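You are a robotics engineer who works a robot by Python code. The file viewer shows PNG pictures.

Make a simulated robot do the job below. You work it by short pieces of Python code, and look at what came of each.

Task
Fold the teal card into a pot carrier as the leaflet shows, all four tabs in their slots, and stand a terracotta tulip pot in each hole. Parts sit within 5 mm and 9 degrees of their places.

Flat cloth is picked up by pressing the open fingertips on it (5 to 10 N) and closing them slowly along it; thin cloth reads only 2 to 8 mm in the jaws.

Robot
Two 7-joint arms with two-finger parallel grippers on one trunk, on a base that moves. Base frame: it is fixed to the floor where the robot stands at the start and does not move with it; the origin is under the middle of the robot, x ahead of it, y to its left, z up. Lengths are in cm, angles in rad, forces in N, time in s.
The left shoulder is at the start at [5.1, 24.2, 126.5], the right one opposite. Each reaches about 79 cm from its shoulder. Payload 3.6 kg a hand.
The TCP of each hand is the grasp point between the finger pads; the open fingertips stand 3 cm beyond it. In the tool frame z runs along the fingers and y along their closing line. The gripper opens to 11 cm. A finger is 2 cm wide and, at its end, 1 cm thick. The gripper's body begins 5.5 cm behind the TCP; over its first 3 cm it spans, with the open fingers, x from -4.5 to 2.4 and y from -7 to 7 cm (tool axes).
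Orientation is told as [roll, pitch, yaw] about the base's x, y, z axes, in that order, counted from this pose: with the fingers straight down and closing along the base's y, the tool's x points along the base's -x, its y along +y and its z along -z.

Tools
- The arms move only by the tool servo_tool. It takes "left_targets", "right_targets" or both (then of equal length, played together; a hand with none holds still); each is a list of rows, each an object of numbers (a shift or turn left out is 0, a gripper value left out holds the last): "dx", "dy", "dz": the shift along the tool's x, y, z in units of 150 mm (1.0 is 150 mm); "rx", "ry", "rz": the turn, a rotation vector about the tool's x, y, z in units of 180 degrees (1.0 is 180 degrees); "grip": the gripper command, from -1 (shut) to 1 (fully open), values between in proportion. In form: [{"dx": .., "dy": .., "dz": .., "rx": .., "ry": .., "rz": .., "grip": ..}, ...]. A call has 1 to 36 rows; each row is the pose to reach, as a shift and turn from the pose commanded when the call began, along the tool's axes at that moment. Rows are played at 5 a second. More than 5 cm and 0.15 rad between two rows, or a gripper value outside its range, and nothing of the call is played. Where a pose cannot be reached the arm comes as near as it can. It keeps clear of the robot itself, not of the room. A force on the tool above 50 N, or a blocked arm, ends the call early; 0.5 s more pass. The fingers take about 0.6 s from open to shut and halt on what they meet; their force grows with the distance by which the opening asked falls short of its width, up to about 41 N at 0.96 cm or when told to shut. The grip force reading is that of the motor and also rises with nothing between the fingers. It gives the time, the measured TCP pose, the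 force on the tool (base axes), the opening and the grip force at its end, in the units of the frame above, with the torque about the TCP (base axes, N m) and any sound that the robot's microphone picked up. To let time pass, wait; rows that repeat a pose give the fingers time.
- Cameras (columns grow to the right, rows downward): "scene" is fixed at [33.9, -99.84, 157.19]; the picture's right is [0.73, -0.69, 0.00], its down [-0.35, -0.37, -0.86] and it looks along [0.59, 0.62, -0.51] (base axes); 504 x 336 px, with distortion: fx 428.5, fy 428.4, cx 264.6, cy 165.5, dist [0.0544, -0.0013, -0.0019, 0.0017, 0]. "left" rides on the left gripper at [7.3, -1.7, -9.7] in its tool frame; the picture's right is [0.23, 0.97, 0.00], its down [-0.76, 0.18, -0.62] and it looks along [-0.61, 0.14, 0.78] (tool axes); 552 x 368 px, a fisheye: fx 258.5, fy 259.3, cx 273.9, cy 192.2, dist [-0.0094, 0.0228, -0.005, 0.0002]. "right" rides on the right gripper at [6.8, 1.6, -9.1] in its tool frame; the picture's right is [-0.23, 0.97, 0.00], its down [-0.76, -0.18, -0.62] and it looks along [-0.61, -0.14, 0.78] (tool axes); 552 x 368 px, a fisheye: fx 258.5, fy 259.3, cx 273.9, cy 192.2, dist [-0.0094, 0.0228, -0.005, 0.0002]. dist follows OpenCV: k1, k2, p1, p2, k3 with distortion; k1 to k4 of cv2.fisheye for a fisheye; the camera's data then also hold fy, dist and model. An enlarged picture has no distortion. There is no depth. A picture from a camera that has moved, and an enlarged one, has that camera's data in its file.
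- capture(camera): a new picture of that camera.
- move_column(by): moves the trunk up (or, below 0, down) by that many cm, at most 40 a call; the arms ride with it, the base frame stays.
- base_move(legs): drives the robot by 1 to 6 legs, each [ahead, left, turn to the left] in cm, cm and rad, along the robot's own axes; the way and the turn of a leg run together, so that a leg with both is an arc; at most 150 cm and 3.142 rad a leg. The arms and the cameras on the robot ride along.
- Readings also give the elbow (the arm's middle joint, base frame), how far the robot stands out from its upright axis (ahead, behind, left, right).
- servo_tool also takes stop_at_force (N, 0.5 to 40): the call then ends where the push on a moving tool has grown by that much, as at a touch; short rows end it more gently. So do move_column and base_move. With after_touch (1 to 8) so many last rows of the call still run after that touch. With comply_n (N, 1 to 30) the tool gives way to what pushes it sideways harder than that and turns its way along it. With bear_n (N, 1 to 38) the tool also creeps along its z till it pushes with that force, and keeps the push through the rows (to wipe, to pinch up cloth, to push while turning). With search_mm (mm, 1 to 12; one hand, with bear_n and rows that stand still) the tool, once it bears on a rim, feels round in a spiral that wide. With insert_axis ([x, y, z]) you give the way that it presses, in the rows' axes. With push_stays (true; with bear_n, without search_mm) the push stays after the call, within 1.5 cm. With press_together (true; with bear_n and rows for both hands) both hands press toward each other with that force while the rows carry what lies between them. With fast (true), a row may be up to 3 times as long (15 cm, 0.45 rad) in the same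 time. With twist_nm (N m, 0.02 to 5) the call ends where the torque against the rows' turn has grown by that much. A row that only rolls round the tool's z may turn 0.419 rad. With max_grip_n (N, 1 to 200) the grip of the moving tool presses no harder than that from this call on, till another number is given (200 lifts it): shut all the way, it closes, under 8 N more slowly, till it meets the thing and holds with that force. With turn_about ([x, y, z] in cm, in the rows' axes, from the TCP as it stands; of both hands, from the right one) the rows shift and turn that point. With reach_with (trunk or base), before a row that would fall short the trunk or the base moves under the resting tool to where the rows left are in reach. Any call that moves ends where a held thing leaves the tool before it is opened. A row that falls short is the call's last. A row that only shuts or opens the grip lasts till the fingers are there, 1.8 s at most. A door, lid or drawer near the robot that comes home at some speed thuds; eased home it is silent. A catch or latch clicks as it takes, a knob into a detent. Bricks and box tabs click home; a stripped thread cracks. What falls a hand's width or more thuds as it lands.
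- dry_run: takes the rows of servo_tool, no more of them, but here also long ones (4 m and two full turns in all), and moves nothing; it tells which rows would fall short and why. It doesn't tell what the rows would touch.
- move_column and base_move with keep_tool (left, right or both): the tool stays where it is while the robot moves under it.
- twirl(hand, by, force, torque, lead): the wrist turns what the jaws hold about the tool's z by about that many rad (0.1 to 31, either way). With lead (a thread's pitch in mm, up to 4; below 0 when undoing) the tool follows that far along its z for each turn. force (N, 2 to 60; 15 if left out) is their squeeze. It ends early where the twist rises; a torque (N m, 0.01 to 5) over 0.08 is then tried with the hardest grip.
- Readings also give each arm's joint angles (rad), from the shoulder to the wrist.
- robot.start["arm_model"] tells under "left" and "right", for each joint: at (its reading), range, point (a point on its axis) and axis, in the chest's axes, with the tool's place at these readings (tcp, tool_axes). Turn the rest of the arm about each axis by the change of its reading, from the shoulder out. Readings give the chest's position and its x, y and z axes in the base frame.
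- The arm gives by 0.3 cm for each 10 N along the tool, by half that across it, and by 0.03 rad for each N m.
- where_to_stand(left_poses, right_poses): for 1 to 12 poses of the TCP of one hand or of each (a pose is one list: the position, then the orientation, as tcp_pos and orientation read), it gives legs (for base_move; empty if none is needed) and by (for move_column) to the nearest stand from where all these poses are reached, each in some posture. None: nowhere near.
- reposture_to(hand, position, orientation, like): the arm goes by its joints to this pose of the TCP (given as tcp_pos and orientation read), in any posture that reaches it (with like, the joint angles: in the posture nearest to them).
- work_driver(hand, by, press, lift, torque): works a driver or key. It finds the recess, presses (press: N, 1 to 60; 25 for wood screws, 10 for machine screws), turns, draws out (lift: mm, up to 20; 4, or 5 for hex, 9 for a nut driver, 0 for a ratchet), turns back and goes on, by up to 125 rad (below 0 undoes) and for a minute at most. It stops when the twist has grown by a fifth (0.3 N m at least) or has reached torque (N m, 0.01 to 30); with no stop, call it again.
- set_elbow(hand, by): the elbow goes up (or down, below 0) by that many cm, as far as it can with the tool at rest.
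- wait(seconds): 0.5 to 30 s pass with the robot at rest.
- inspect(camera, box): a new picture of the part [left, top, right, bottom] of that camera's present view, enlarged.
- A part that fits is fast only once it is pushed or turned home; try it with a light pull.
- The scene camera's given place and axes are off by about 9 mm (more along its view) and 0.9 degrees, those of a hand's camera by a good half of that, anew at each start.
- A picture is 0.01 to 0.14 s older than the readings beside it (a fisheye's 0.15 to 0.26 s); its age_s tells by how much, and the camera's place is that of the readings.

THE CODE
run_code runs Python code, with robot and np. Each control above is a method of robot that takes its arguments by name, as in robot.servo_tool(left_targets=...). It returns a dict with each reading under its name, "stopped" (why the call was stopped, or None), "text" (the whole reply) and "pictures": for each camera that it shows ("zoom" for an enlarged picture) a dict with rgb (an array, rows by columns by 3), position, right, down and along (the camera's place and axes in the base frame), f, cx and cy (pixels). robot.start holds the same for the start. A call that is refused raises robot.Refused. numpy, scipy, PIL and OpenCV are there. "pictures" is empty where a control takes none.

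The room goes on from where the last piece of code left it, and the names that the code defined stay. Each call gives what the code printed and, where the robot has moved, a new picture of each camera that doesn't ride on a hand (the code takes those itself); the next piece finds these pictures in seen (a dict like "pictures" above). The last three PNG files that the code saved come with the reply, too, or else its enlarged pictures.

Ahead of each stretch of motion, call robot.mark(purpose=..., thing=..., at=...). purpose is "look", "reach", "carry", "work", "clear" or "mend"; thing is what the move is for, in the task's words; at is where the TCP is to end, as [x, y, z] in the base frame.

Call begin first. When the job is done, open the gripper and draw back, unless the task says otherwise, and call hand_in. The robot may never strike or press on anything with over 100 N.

Request:
begin()

```text
The code runs in /workdir/runs/start0.
time_s: 0.0
left_tcp_pos: [51.96, 23.36, 114.51]
left_orientation: [0.0, 0.001, -0.097]
left_ft_force: [0.6, 0.2, -0.5]
left_moment: [0.02, -0.02, 0.0]
left_opening: 10.99
left_grip_force: 0.2
left_joint angles: [1.709, 0.705, -1.422, 1.525, 2.37, -2.185, 1.497]
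left_elbow: [30.64, 42.16, 128.27]
right_tcp_pos: [43.25, -49.69, 112.55]
right_orientation: [0.0, 0.001, 0.001]
right_ft_force: [0.4, 0.1, -0.6]
right_moment: [-0.01, -0.05, 0.01]
right_opening: 10.99
right_grip_force: 0.1
right_joint angles: [1.724, -0.171, 1.491, 1.593, 0.819, 2.04, 1.03]
right_elbow: [35.92, -21.64, 128.66]
trunk travel left (down, up): [-38.0, 38.3]
robot x, y, heading: [-0.14, 0.09, -0.006]
stands out: [57.3, 32.5, 49.2, 56.7]
chest position: [3.17, -0.04, 126.57]
chest axes: [[0.9963, 0.0, -0.0861], [0.0, 1.0, 0.0], [0.0861, 0.0, 0.9963]]
at 0 s; pictures: scene
```

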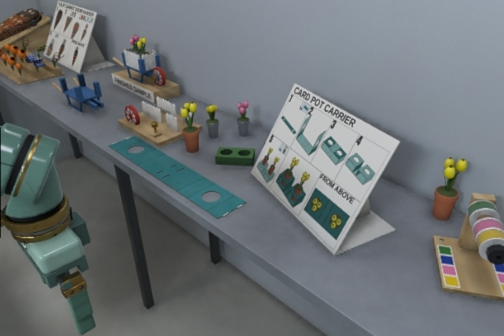

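```python
from PIL import Image
import cv2
def sv(p,name):
    Image.fromarray(p['rgb']).save(name)
r=robot.inspect(camera='scene',box=[245,75,410,260]); sv(r['pictures']['zoom'],'a.png'); print(r['text'])
r=robot.inspect(camera='scene',box=[100,90,270,225]); sv(r['pictures']['zoom'],'b.png')
print(r['pictures']['zoom']['rgb'].shape)
print({k:v for k,v in r['pictures']['zoom'].items() if k!='rgb'})
print(robot.start.keys())
```

```text
1.80 times; it has an f, cx and cy of its own
(332, 504, 3)
{'position': array([ 33.9 , -99.84, 157.19]), 'right': array([ 0.7267, -0.687 ,  0.    ]), 'down': array([-0.3518, -0.3721, -0.8589]), 'along': array([ 0.5901,  0.6242, -0.5121]), 'f': 1054.6, 'cx': 446.6, 'cy': 185.2, 'age_s': 0.076}
dict_keys(['stopped', 'text', 'time_s', 'left_tcp_pos', 'left_orientation', 'left_ft_force', 'left_moment', 'left_opening', 'left_grip_force', 'left_joint angles', 'left_elbow', 'right_tcp_pos', 'right_orientation', 'right_ft_force', 'right_moment', 'right_opening', 'right_grip_force', 'right_joint angles', 'right_elbow', 'trunk travel left (down, up)', 'robot x, y, heading', 'stands out', 'chest position', 'chest axes', 'pictures', 'arm_model'])
at 0 s; pictures: a.png, b.png
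```

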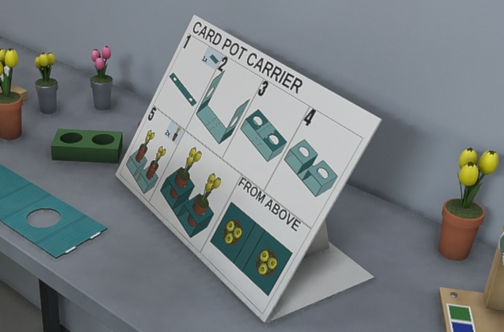

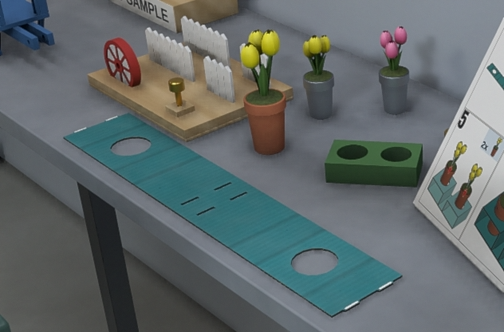

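```python
def up(p,k=2):
    return cv2.resize(p['rgb'],None,fx=k,fy=k,interpolation=cv2.INTER_CUBIC)
def zoom(cam,box,name=None,k=2):
    r=robot.inspect(camera=cam,box=box); p=r['pictures']['zoom']
    if name: Image.fromarray(up(p,k)).save(name)
    return p
zoom('scene',[270,90,350,160],'a.png')
zoom('scene',[310,125,390,190],'b.png')
zoom('scene',[250,135,330,215],'c.png')
```

```text
at 0 s; pictures: a.png, b.png, c.png
```

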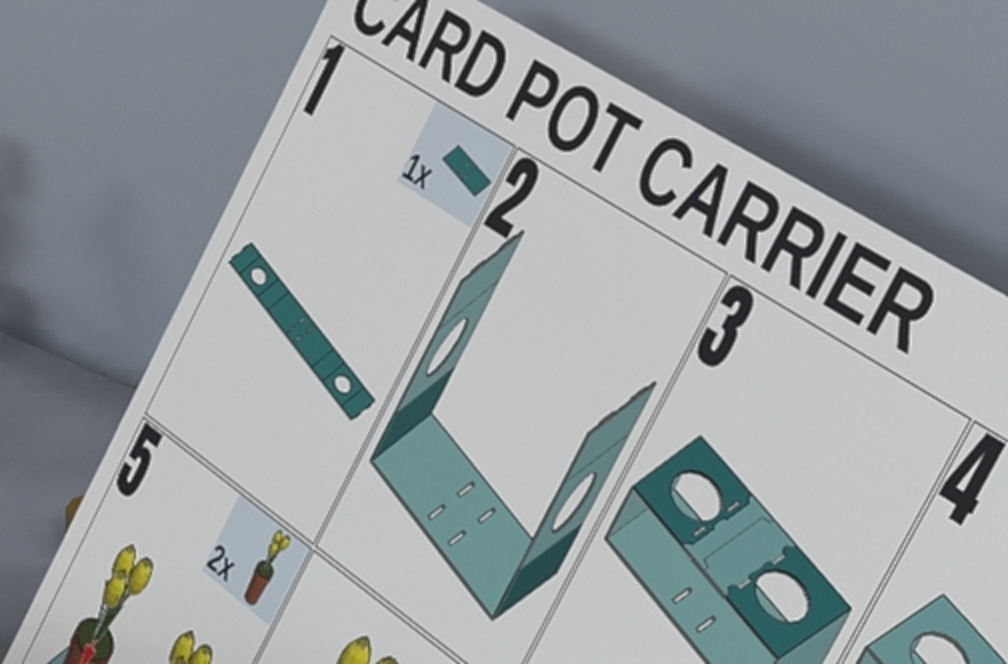

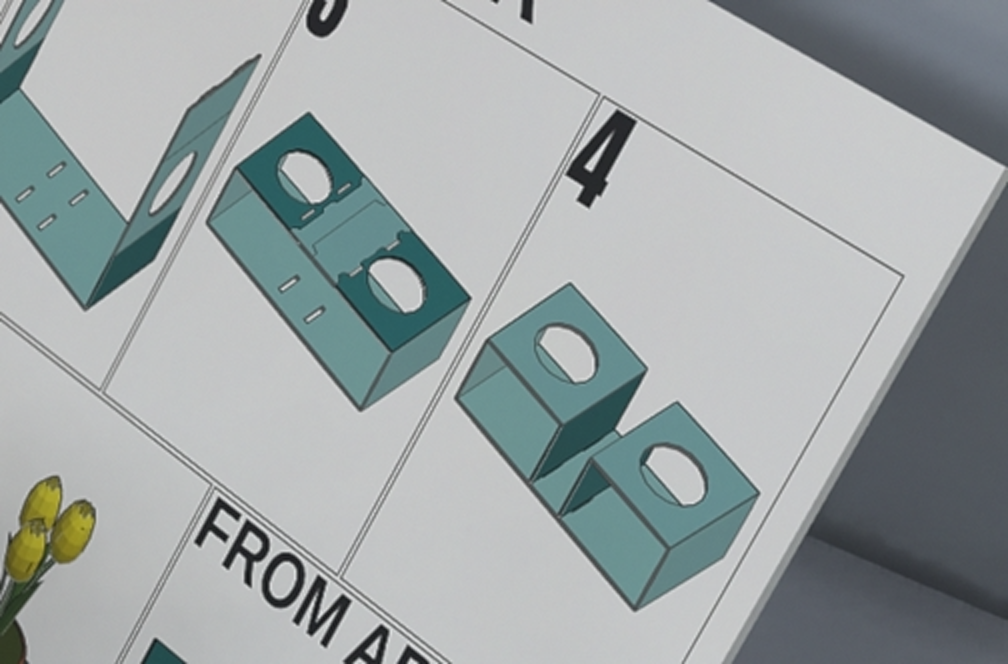

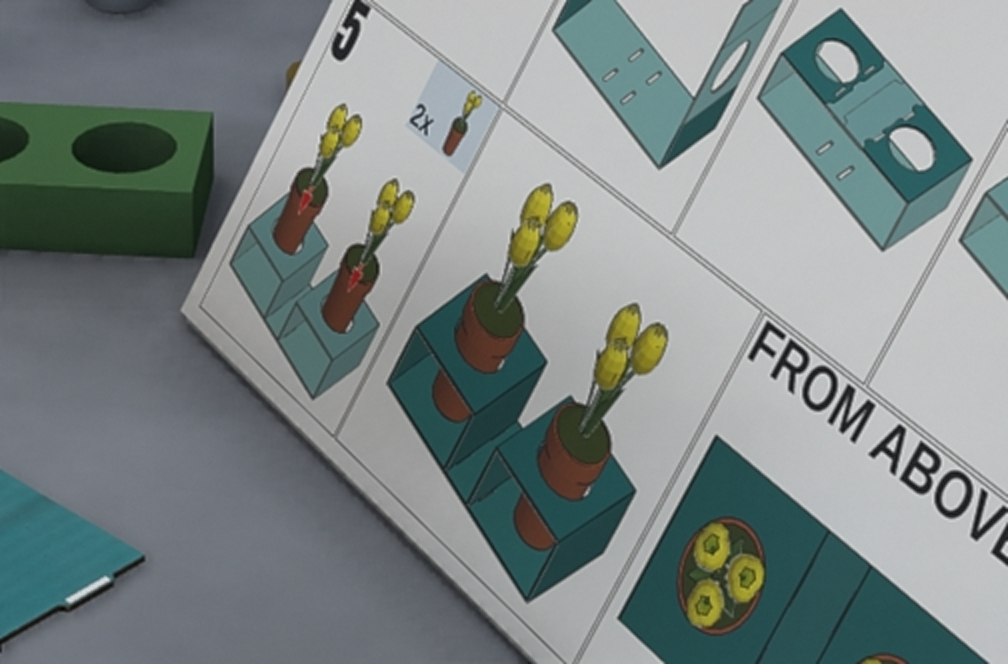

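```python
def cap(cam,name=None,k=2):
    r=robot.capture(camera=cam); p=r['pictures'][cam]
    if name: Image.fromarray(up(p,k)).save(name)
    return p
pl=cap('left','a.png'); pr=cap('right','b.png'); ps=cap('scene','c.png')
for p in (pl,pr,ps): print({k:v for k,v in p.items() if k!='rgb'})
print(robot.start['arm_model'])
```

```text
{'position': array([ 44.58,  22.52, 124.16]), 'right': array([-1.317e-01,  9.913e-01, -5.000e-04]), 'down': array([0.7754, 0.1033, 0.623 ]), 'along': array([ 0.6176,  0.0817, -0.7823]), 'f': 258.5, 'cx': 273.9, 'cy': 192.2, 'fy': 259.3, 'dist': array([-0.0094,  0.0228, -0.005 ,  0.0002]), 'model': 'fisheye', 'age_s': 0.185}
{'position': array([ 36.29, -48.32, 121.66]), 'right': array([2.296e-01, 9.733e-01, 3.000e-04]), 'down': array([ 0.7614, -0.1799,  0.6228]), 'along': array([ 0.6062, -0.1428, -0.7824]), 'f': 258.5, 'cx': 273.9, 'cy': 192.2, 'fy': 259.3, 'dist': array([-0.0094,  0.0228, -0.005 ,  0.0002]), 'model': 'fisheye', 'age_s': 0.181}
{'position': array([ 33.9 , -99.84, 157.19]), 'right': array([ 0.7267, -0.687 ,  0.    ]), 'down': array([-0.3518, -0.3721, -0.8589]), 'along': array([ 0.5901,  0.6242, -0.5121]), 'f': 428.5, 'cx': 264.6, 'cy': 165.5, 'fy': 428.4, 'dist': array([ 0.0544, -0.0013, -0.0019,  0.0017,  0.    ]), 'model': 'radial', 'age_s': 0.076}
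{'left': {'at': [1.70868, 0.70494, -1.42297, 1.52507, 2.36981, -2.18463, 1.49714], 'range': [[-1.15192, 2.96706], [-0.40143, 2.56563], [-2.56563, 2.56563], [0.03491, 2.51327], [-2.86234, 2.86234], [-2.86234, 2.86234], [-3.00197, 3.00197]], 'point': [[1.93, 17.37, 0.02], [1.93, 24.17, 0.02], [8.99, 30.24, 1.01], [27.26, 42.19, 3.98], [35.35, 37.52, 6.46], [48.04, 23.36, 11.14], [48.52, 23.36, 5.66]], 'axis': [[0.0, -1.0, 0.0], [-0.1379, 0.0, 0.9904], [-0.7544, -0.648, -0.1051], [0.231, -0.1122, -0.9665], [-0.6482, 0.723, -0.2388], [-0.9057, 0.0196, 0.4234], [-0.0865, 0.0002, 0.9963]], 'slides': [False, False, False, False, False, False, False], 'tcp': [49.69, 23.35, -7.79], 'tool_axes': [[-0.9917, 0.096, -0.0861], [0.0957, 0.9954, 0.0081], [0.0865, -0.0002, -0.9963]]}, 'right': {'at': [1.72421, -0.17017, 1.49051, 1.59314, 0.81804, 2.04046, 1.02905], 'range': [[-1.15192, 2.96706], [-0.40143, 2.56563], [-2.56563, 2.56563], [0.03491, 2.51327], [-2.86234, 2.86234], [-2.86234, 2.86234], [-3.00197, 3.00197]], 'point': [[1.93, -17.37, 0.02], [1.93, -24.17, 0.02], [11.04, -22.59, 1.44], [32.76, -21.75, 5.04], [36.84, -30.41, 6.43], [39.44, -49.71, 8.42], [39.91, -49.72, 2.94]], 'axis': [[0.0, -1.0, 0.0], [0.1533, 0.0, -0.9882], [0.9739, 0.1694, 0.1511], [0.1663, -0.0791, -0.9829], [0.1328, -0.9859, 0.1018], [0.7824, -0.4467, -0.434], [0.0862, -0.0008, -0.9963]], 'slides': [False, False, False, False, False, False, False], 'tcp': [41.08, -49.73, -10.51], 'tool_axes': [[-0.9963, -0.0003, -0.0862], [-0.0002, 1.0, -0.0008], [0.0862, -0.0008, -0.9963]]}}
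at 0 s; pictures: a.png, b.png, c.png
```

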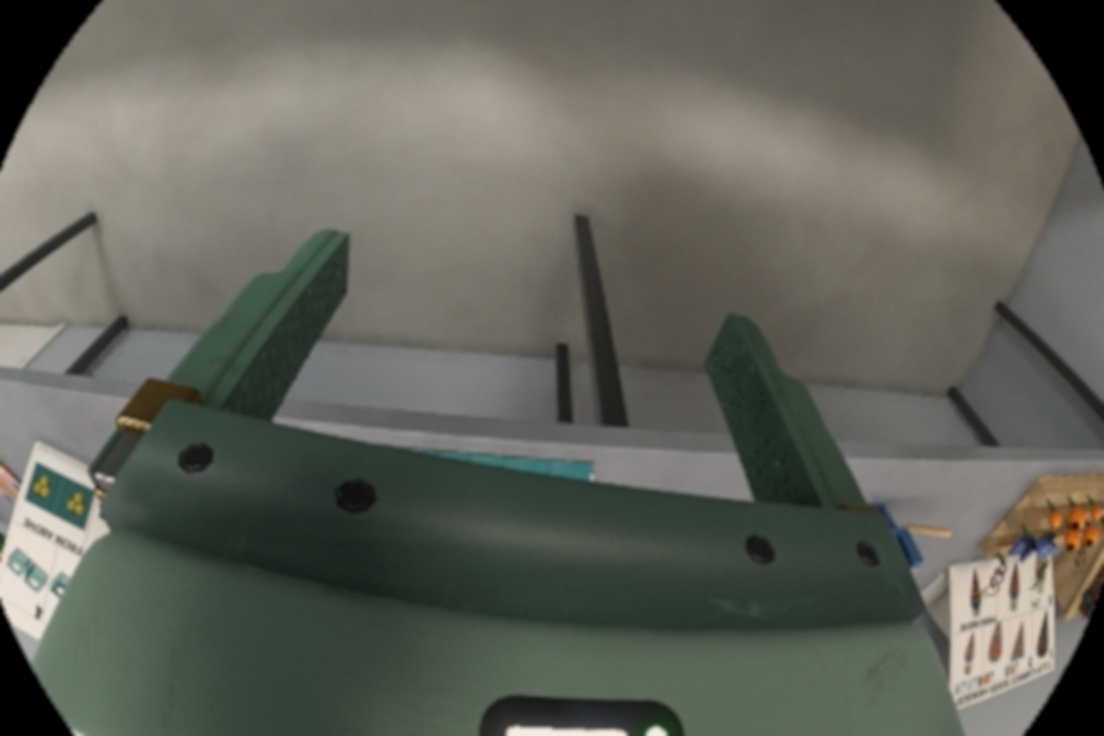

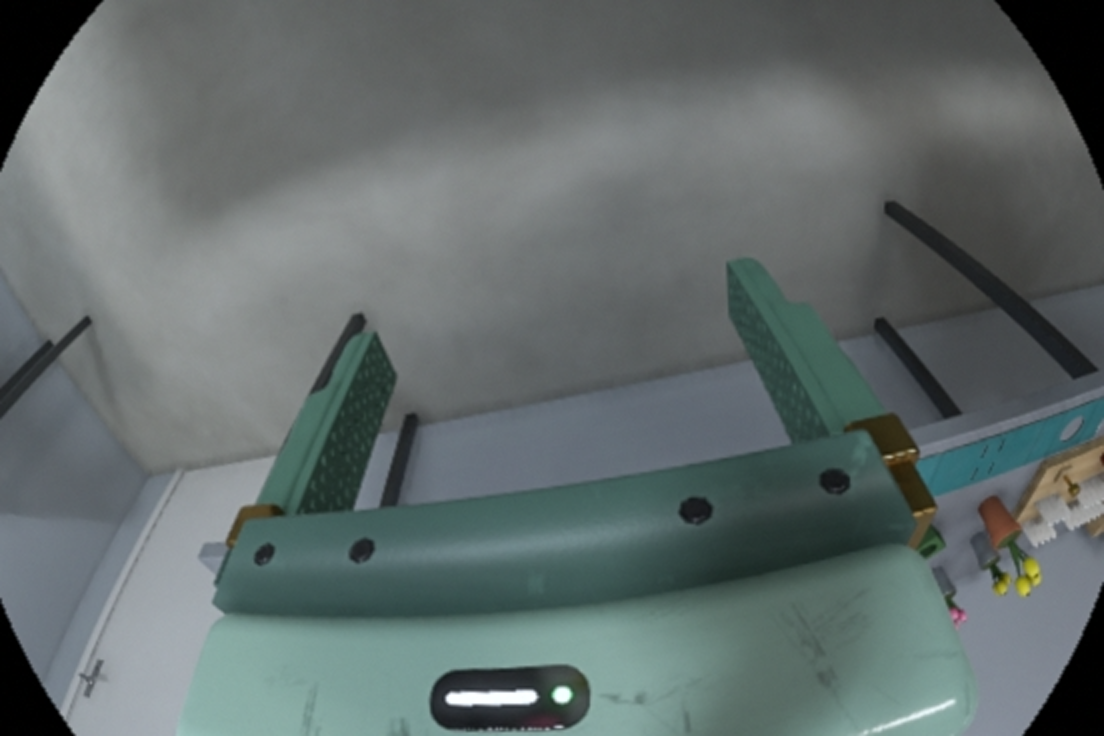

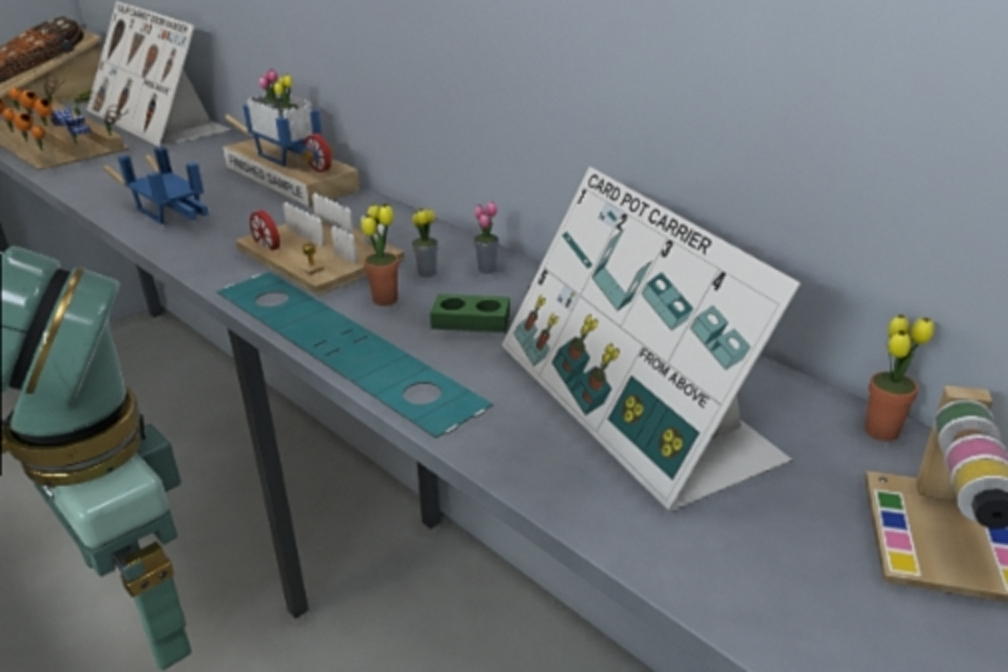

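```python
Z={}
Z['s1']=zoom('scene',[100,125,175,175],'a.png')
Z['s2']=zoom('scene',[135,148,210,198],'b.png')
Z['s3']=zoom('scene',[178,175,253,225],'c.png')
for k,p in Z.items(): print(k,p['f'],p['cx'],p['cy'],p['rgb'].shape,p['along'])
```

```text
s1 2845.8 1092.2 268.2 (332, 504, 3) [ 0.5901  0.6242 -0.5121]
s2 2845.8 862.1 115.8 (332, 504, 3) [ 0.5901  0.6242 -0.5121]
s3 2841.1 577.1 -62.9 (332, 504, 3) [ 0.5901  0.6242 -0.5121]
at 0 s; pictures: a.png, b.png, c.png
```

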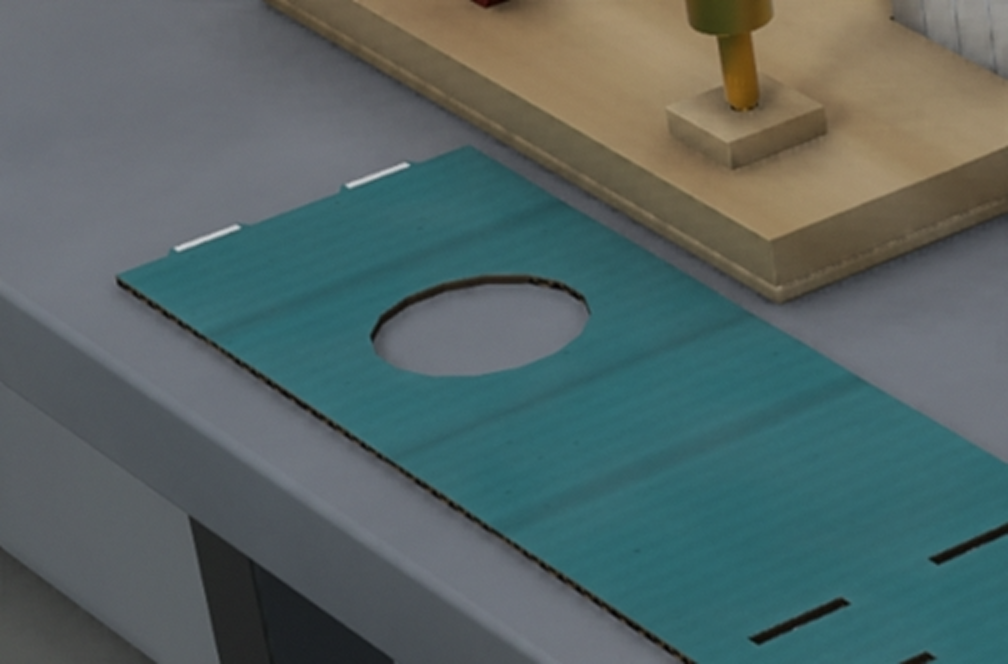

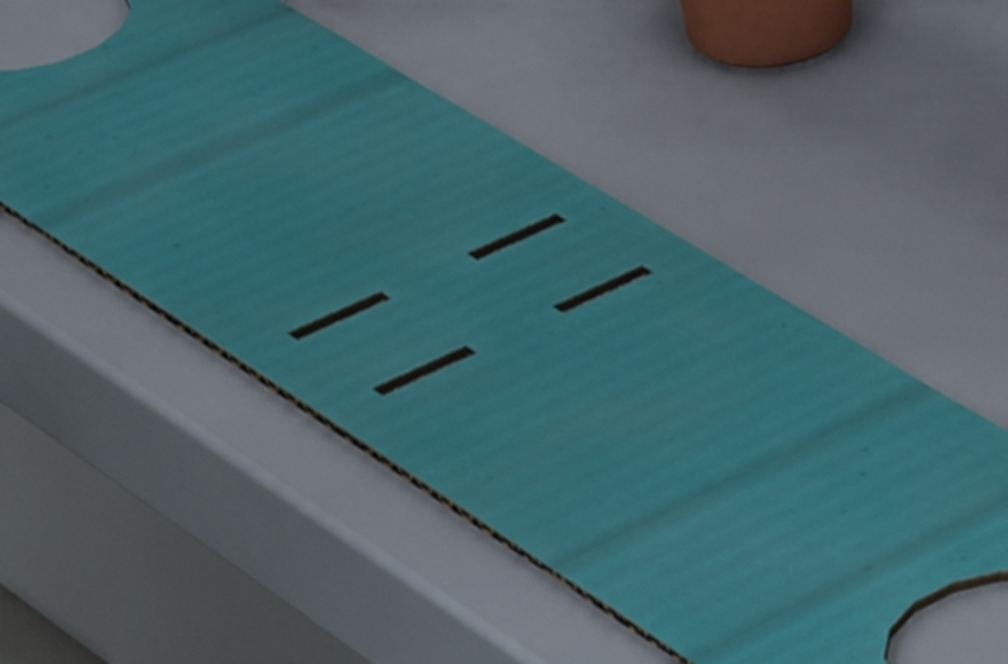

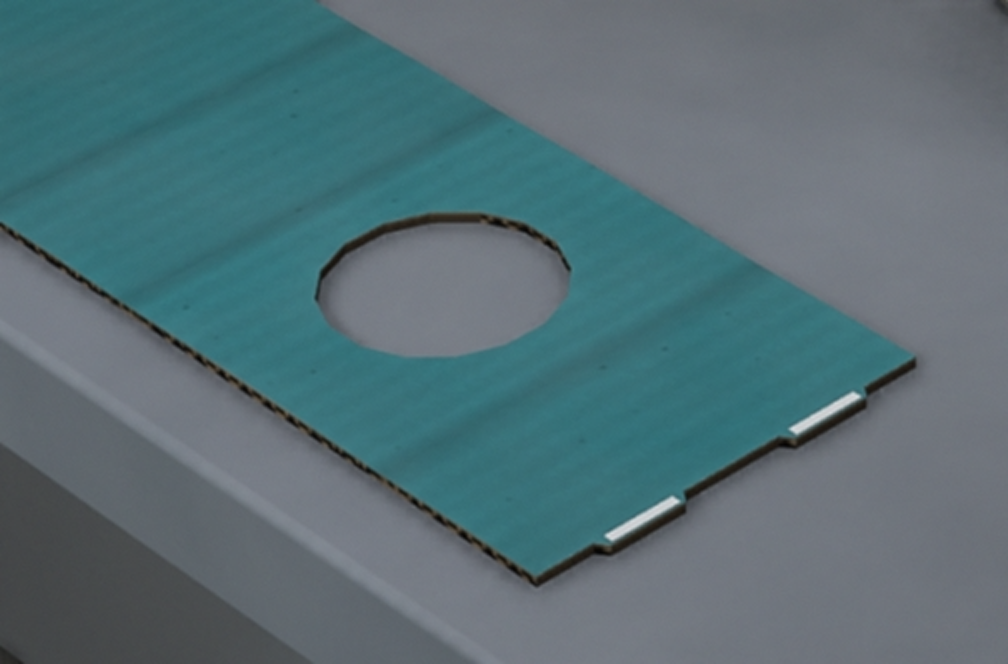

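```python
Z['l1']=zoom('left',[200,195,320,275],'a.png')
Z['r1']=zoom('right',[450,180,552,260],'b.png')
Z['r2']=zoom('right',[450,235,552,320],'c.png')
for k,p in Z.items(): print(k,p['f'],p['cx'],p['cy'],p['rgb'].shape,p['along'])
```

```text
s1 2845.8 1092.2 268.2 (332, 504, 3) [ 0.5901  0.6242 -0.5121]
s2 2845.8 862.1 115.8 (332, 504, 3) [ 0.5901  0.6242 -0.5121]
s3 2841.1 577.1 -62.9 (332, 504, 3) [ 0.5901  0.6242 -0.5121]
l1 1122.1 342.4 78.7 (552, 552, 3) [ 0.6176  0.0817 -0.7823]
r1 518.9 -421.1 178.1 (552, 552, 3) [ 0.6062 -0.1428 -0.7824]
r2 283.7 -56.5 -56.5 (552, 552, 3) [ 0.6062 -0.1428 -0.7824]
at 0 s; pictures: a.png, b.png, c.png
```

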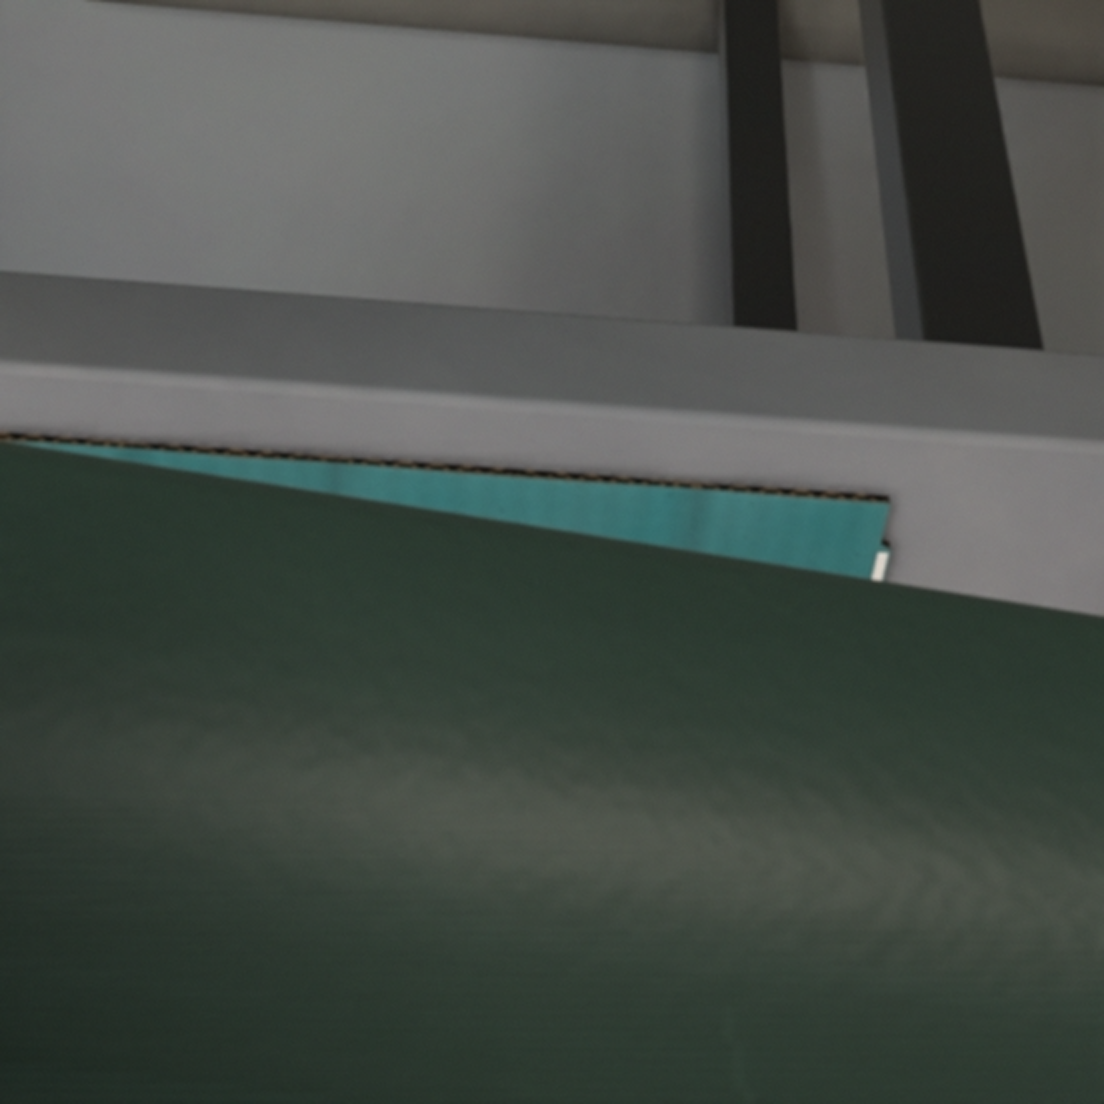

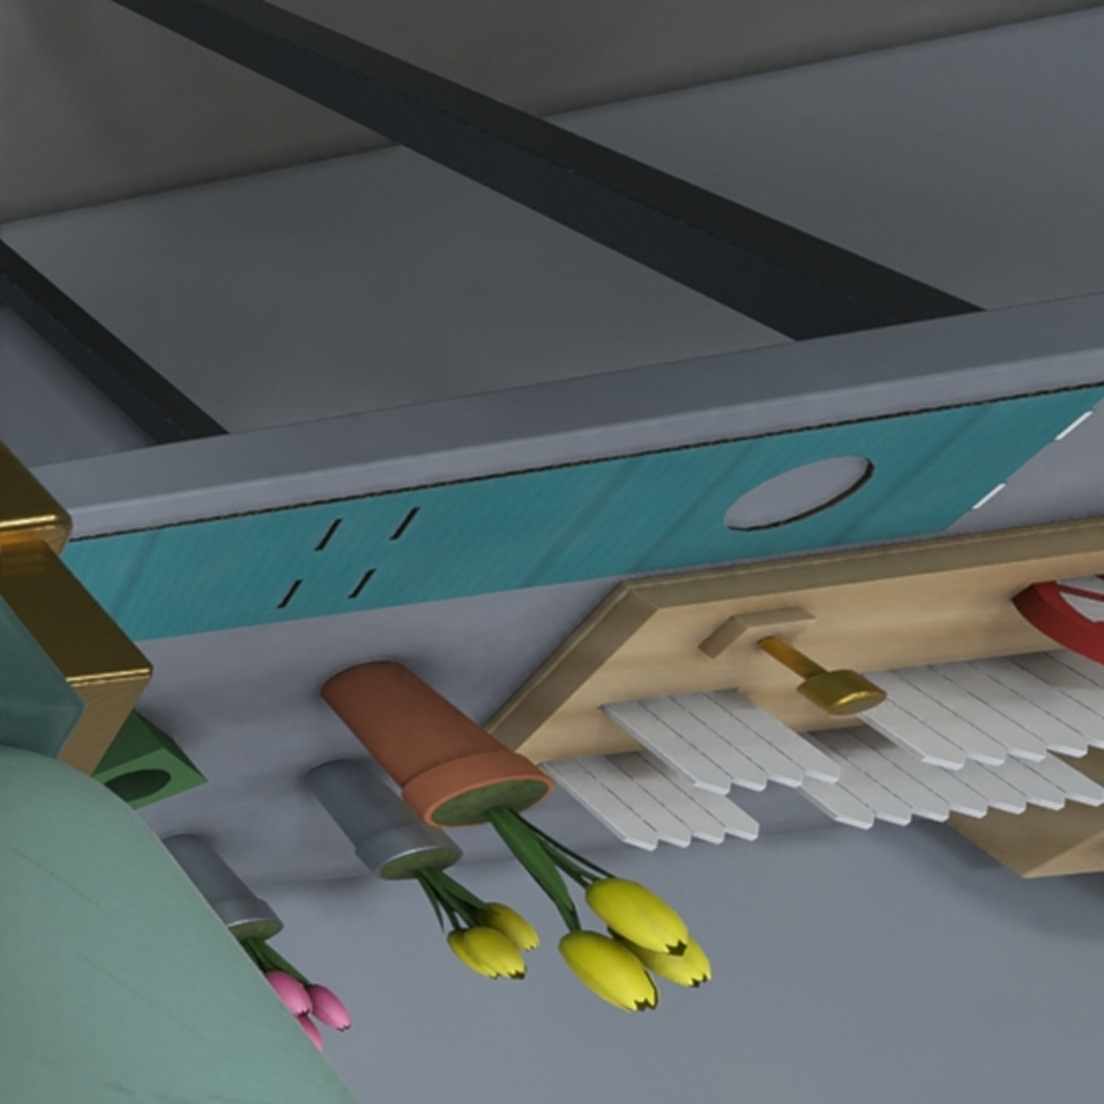

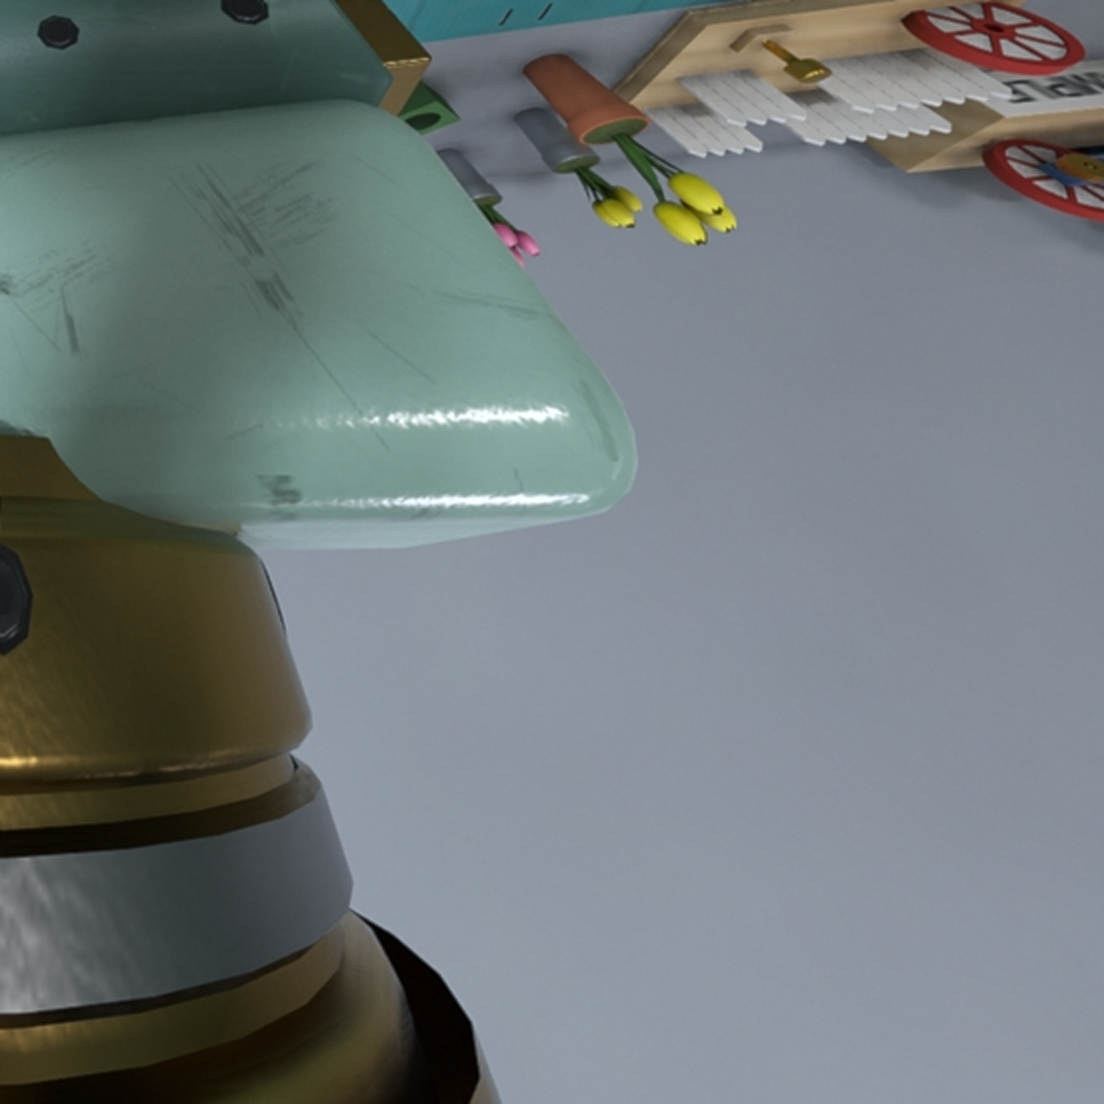

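```python
np.set_printoptions(precision=2,suppress=True,linewidth=160)
def ray(p,u,v,k=2):
    u=(u+0.5)/k-0.5; v=(v+0.5)/k-0.5
    fy=p.get('fy',p['f'])
    if p.get('model')=='fisheye':
        K=np.array([[p['f'],0,p['cx']],[0,fy,p['cy']],[0,0,1]])
        x,y=cv2.fisheye.undistortPoints(np.array([[[u,v]]],float),K,np.array(p['dist'],float))[0,0]
    elif p.get('model')=='radial':
        K=np.array([[p['f'],0,p['cx']],[0,fy,p['cy']],[0,0,1]])
        x,y=cv2.undistortPoints(np.array([[[u,v]]],float),K,np.array(p['dist'],float))[0,0]
    else:
        x=(u-p['cx'])/p['f']; y=(v-p['cy'])/fy
    d=p['along']+x*p['right']+y*p['down']
    return np.array(p['position'],float),d/np.linalg.norm(d)
def proj(p,X,k=2):
    X=np.atleast_2d(np.array(X,float))-p['position']
    c=np.stack([X@p['right'],X@p['down'],X@p['along']],1)
    fy=p.get('fy',p['f'])
    K=np.array([[p['f'],0,p['cx']],[0,fy,p['cy']],[0,0,1]])
    if p.get('model')=='fisheye':
        r=np.hypot(c[:,0],c[:,1]); th=np.arctan2(r,c[:,2]); d=p['dist']
        td=th*(1+d[0]*th**2+d[1]*th**4+d[2]*th**6+d[3]*th**8)
        uv=np.stack([p['f']*td*c[:,0]/r+p['cx'],fy*td*c[:,1]/r+p['cy']],1)
    elif p.get('model')=='radial':
        uv=cv2.projectPoints(c,np.zeros(3),np.zeros(3),K,np.array(p['dist'],float))[0][:,0]
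    else:
        uv=np.stack([p['f']*c[:,0]/c[:,2]+p['cx'],fy*c[:,1]/c[:,2]+p['cy']],1)
    return (uv+0.5)*k-0.5
def tri(*rays):
    A=np.zeros((3,3));b=np.zeros(3)
    for o,d in rays:
        M=np.eye(3)-np.outer(d,d);A+=M;b+=M@o
    X=np.linalg.solve(A,b)
    return X,[round(float(np.linalg.norm(np.cross(X-o,d))),2) for o,d in rays]
def onz(p,u,v,z,k=2):
    o,d=ray(p,u,v,k); return o+d*(z-o[2])/d[2]
def onx(p,u,v,x,k=2):
    o,d=ray(p,u,v,k); return o+d*(x-o[0])/d[0]
print('near left corner',tri(ray(Z['s1'],117,276),ray(Z['l1'],889,502)))
print('far left corner',tri(ray(Z['s1'],469,146),ray(Z['r1'],945,529)))
print('slot L near, near end',tri(ray(Z['s2'],292,336),ray(Z['r1'],417,509)))
print('slot R near, near end',tri(ray(Z['s2'],377,392),ray(Z['r1'],339,520)))
print('slot L far, far end',tri(ray(Z['s2'],561,216),ray(Z['r1'],352,597)))
print('slot R far, far end',tri(ray(Z['s2'],648,269),ray(Z['r1'],280,607)))
print('tab',tri(ray(Z['s1'],175,249),ray(Z['r1'],1091,412),ray(Z['l1'],883,552)))
```

```text
near left corner (array([84.71, 32.9 , 86.52]), [0.29, 0.29])
far left corner (array([94.03, 29.49, 87.64]), [1.05, 1.05])
slot L near, near end (array([86.02,  2.56, 87.86]), [0.79, 0.79])
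slot R near, near end (array([86.25, -0.57, 87.71]), [0.76, 0.76])
slot L far, far end (array([93.97,  3.66, 87.25]), [0.87, 0.87])
slot R far, far end (array([94.15,  0.36, 87.17]), [0.84, 0.84])
tab (array([87.53, 33.11, 85.76]), [1.17, 1.32, 0.44])
at 0 s; pictures: none, as the robot has not moved
```

```python
def rect(ps,z,x0,x1,y0,y1,s=15):
    # top view: up = +x, left = +y
    H=int((x1-x0)*s);W=int((y1-y0)*s)
    xs=x1-(np.arange(H)+.5)/s; ys=y1-(np.arange(W)+.5)/s
    X,Y=np.meshgrid(xs,ys,indexing='ij')
    P=np.stack([X.ravel(),Y.ravel(),np.full(X.size,z)],1)
    out=np.zeros((H,W,3),np.uint8)
    for p in ps:
        uv=proj(p,P,1).astype(np.float32).reshape(H,W,2)
        im=cv2.remap(p['rgb'],uv[...,0],uv[...,1],cv2.INTER_CUBIC)
        h,w=p['rgb'].shape[:2]
        m=(uv[...,0]>1)&(uv[...,0]<w-2)&(uv[...,1]>1)&(uv[...,1]<h-2)&(((P-p['position'])@p['along']).reshape(H,W)>0)
        out[m]=im[m]
    st=5 if s<25 else 1
    for y in range(int(np.ceil(y0/st))*st,int(y1)+1,st):
        u=int((y1-y)*s); cv2.line(out,(u,0),(u,8),(255,255,0),1); cv2.putText(out,str(y),(u-8,20),0,0.4,(255,255,0),1)
    for x in range(int(np.ceil(x0/st))*st,int(x1)+1,st):
        v=int((x1-x)*s); cv2.line(out,(0,v),(8,v),(255,255,0),1); cv2.putText(out,str(x),(10,v+4),0,0.4,(255,255,0),1)
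    return out
z=86.3
Image.fromarray(rect([Z['s1'],Z['s2'],Z['s3']],z,78,102,-36,38,20)).save('a.png')
for n,k,u,v in [('NL','s1',117,276),('FL','s1',469,146),('NR','s3',536,576),('FR','s3',916,356),
 ('c3L n','s1',208,338),('c3L f','s1',567,204),('c2L n','s1',387,457),('c2L f','s1',750,314),('c1L n','s1',500,533),('c1L f','s1',865,380),
 ('c1R n','s2',550,570),('c1R f','s2',925,384),('c2R n','s3',132,308),('c2R f','s3',507,112),('c3R n','s3',388,477),('c3R f','s3',763,265),
 ('sLn0','s2',292,336),('sLn1','s2',386,295),('sLf0','s2',472,257),('sLf1','s2',561,216),('sRn0','s2',377,392),('sRn1','s2',472,349),('sRf0','s2',558,310),('sRf1','s2',648,269),
 ('tabR','s3',608,546),('tabR','s3',686,503),('tabR','s3',790,440),('tabR','s3',867,399),('edge','s3',0,330),('edge','s3',470,662),('edge','s1',0,285),('edge','s1',535,662)]:
    print(n,onz(Z[k],u,v,z))
Z['w']=zoom('scene',[0,0,504,336])
Image.fromarray(rect([Z['w']],z,70,140,-90,70,8)).save('b.png')
```

```text
NL [85.22 33.75 86.3 ]
FL [95.73 34.22 86.3 ]
NR [ 87.52 -24.94  86.3 ]
FR [ 98.11 -24.5   86.3 ]
c3L n [85.36 28.95 86.3 ]
c3L f [95.92 29.28 86.3 ]
c2L n [85.71 20.16 86.3 ]
c2L f [96.23 20.46 86.3 ]
c1L n [85.9  14.89 86.3 ]
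c1L f [96.5  15.37 86.3 ]
c1R n [86.68 -6.19 86.3 ]
c1R f [97.31 -5.66 86.3 ]
c2R n [ 86.98 -11.54  86.3 ]
c2R f [ 97.62 -10.97  86.3 ]
c3R n [ 87.35 -20.22  86.3 ]
c3R f [ 97.93 -19.65  86.3 ]
sLn0 [87.73  6.32 86.3 ]
sLn1 [90.34  6.4  86.3 ]
sLf0 [92.8   6.49 86.3 ]
sLf1 [95.45  6.66 86.3 ]
sRn0 [87.86  2.8  86.3 ]
sRn1 [90.5  2.9 86.3]
sRf0 [92.94  3.   86.3 ]
sRf1 [95.57  3.11 86.3 ]
tabR [ 89.2  -25.16  86.3 ]
tabR [ 91.27 -25.14  86.3 ]
tabR [ 94.22 -24.95  86.3 ]
tabR [ 96.34 -24.96  86.3 ]
edge [ 84.45 -10.27  86.3 ]
edge [ 84.87 -26.22  86.3 ]
edge [82.75 35.39 86.3 ]
edge [83.53  8.99 86.3 ]
at 0 s; pictures: a.png, b.png
```

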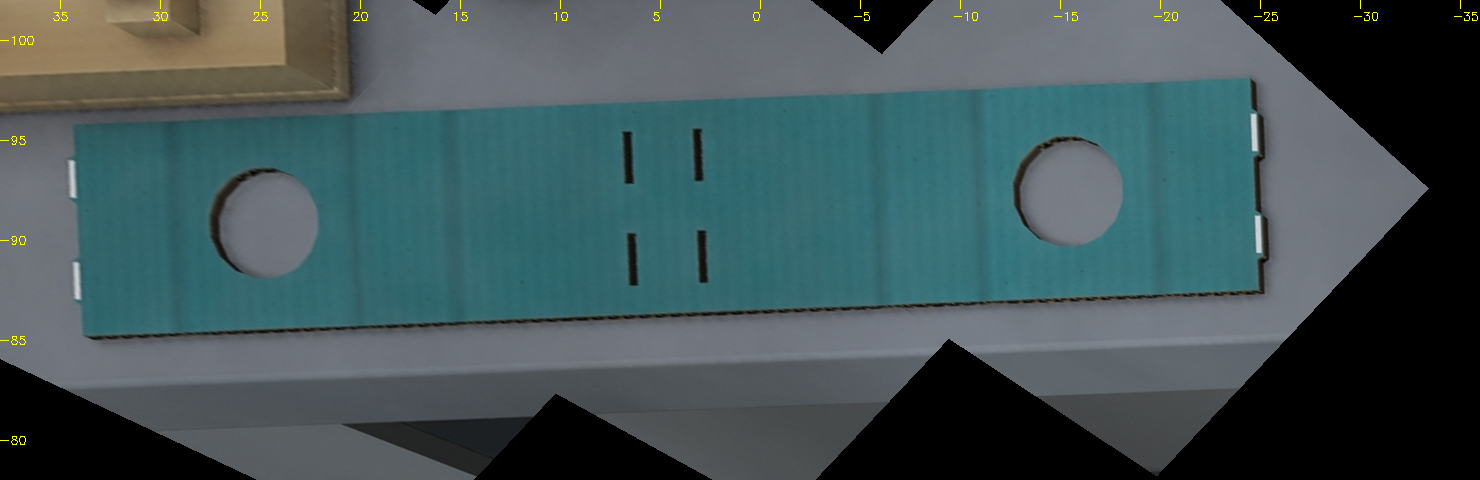

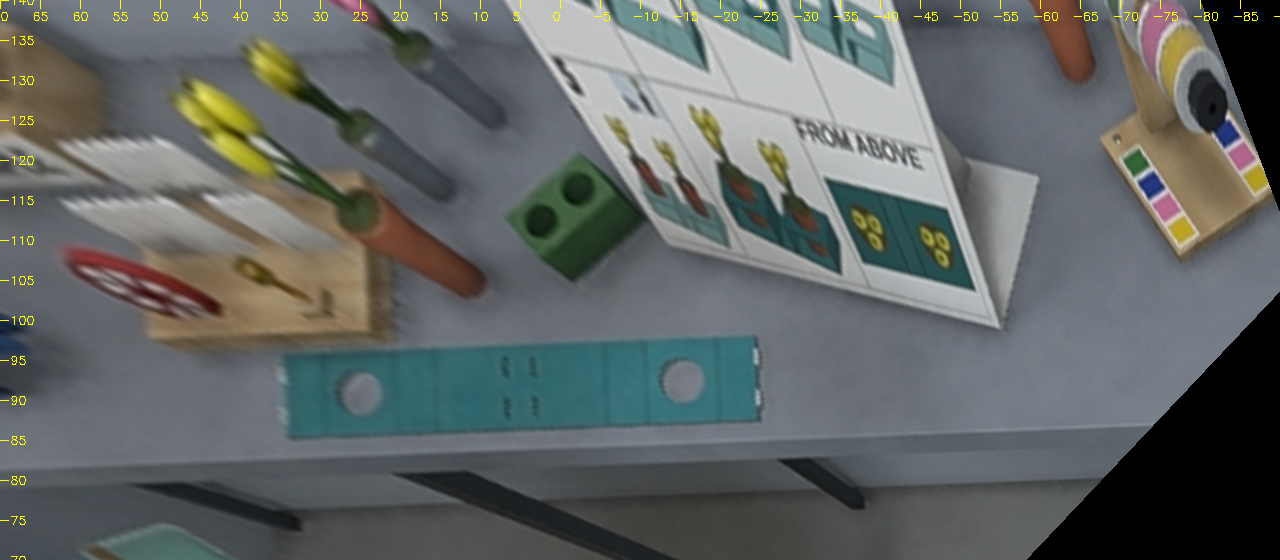

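```python
from scipy.spatial.transform import Rotation as Rot, Slerp
from scipy.optimize import least_squares
Z['p1']=zoom('scene',[150,95,245,160],'a.png')
Z['p2']=zoom('scene',[395,150,504,225],'b.png')
R0=np.diag([-1.,1,-1])
def o2R(o): return Rot.from_euler('xyz',o).as_matrix()@R0
def R2o(R): return Rot.from_matrix(R@R0.T).as_euler('xyz')
def Rx(a): return Rot.from_rotvec([a,0,0]).as_matrix()
def Ry(a): return Rot.from_rotvec([0,a,0]).as_matrix()
def Rz(a): return Rot.from_rotvec([0,0,a]).as_matrix()
AM=robot.start['arm_model']
def rod(a,t):
    K=np.array([[0,-a[2],a[1]],[a[2],0,-a[0]],[-a[1],a[0],0]]); return np.eye(3)+np.sin(t)*K+(1-np.cos(t))*K@K
def fk(h,q):
    m=AM[h];R=np.eye(3);t=np.zeros(3);pts=[];axs=[]
    for i in range(7):
        a=np.array(m['axis'][i]);a=a/np.linalg.norm(a);p=np.array(m['point'][i])
        pts.append(R@p+t);axs.append(R@a)
        Ri=rod(a,q[i]-m['at'][i]); t=t+R@(p-Ri@p); R=R@Ri
    return R@np.array(m['tcp'])+t, R@np.array(m['tool_axes']).T, np.array(pts),np.array(axs)
S=robot.start
C=np.array(S['chest axes']).T; cp=np.array(S['chest position'])
for h in ('left','right'):
    p,R,pts,axs=fk(h,S[h+'_joint angles']); print(C@p+cp,S[h+'_tcp_pos']); print(C@R); print(pts@C.T+cp)
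def ik(h,P,R,q0,cp,C,it=60):
    q=np.array(q0,float);Pc=C.T@(P-cp);Rc=C.T@R;rg=np.array(AM[h]['range'])
    for i in range(it):
        p,r,pts,axs=fk(h,q)
        e=np.r_[(Pc-p)/30,Rot.from_matrix(Rc@r.T).as_rotvec()]
        if np.linalg.norm(e)<1e-4:break
        J=np.r_[np.cross(axs,p-pts).T/30,axs.T]
        dq=J.T@np.linalg.solve(J@J.T+1e-3*np.eye(6),e)
        for _ in range(2):
            bad=((q+dq<rg[:,0])|(q+dq>rg[:,1]))&((q<=rg[:,0]+1e-6)|(q>=rg[:,1]-1e-6))
            if bad.any():
                J[:,bad]=0;dq=J.T@np.linalg.solve(J@J.T+1e-3*np.eye(6),e)
        n=np.abs(dq).max()
        if n>0.3:dq*=0.3/n
        q=np.clip(q+dq,rg[:,0],rg[:,1])
    return q,np.linalg.norm(e),C@pts[3]+cp
```

```text
[ 52.02  23.31 114.58] [51.96, 23.36, 114.51]
[[-1.   0.1  0. ]
 [ 0.1  1.  -0. ]
 [-0.  -0.  -1. ]]
[[  5.09  17.33 126.42]
 [  5.09  24.13 126.42]
 [ 12.21  30.2  126.8 ]
 [ 30.67  42.15 128.2 ]
 [ 38.94  37.48 129.98]
 [ 51.99  23.33 133.58]
 [ 52.    23.32 128.08]]
[ 43.23 -49.73 112.54] [43.25, -49.69, 112.55]
[[-1. -0.  0.]
 [-0.  1. -0.]
 [-0. -0. -1.]]
[[  5.09 -17.41 126.42]
 [  5.09 -24.21 126.42]
 [ 14.29 -22.62 127.05]
 [ 36.24 -21.76 128.76]
 [ 40.43 -30.42 129.79]
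 [ 43.22 -49.72 131.54]
 [ 43.22 -49.73 126.04]]
at 0 s; pictures: a.png, b.png
```

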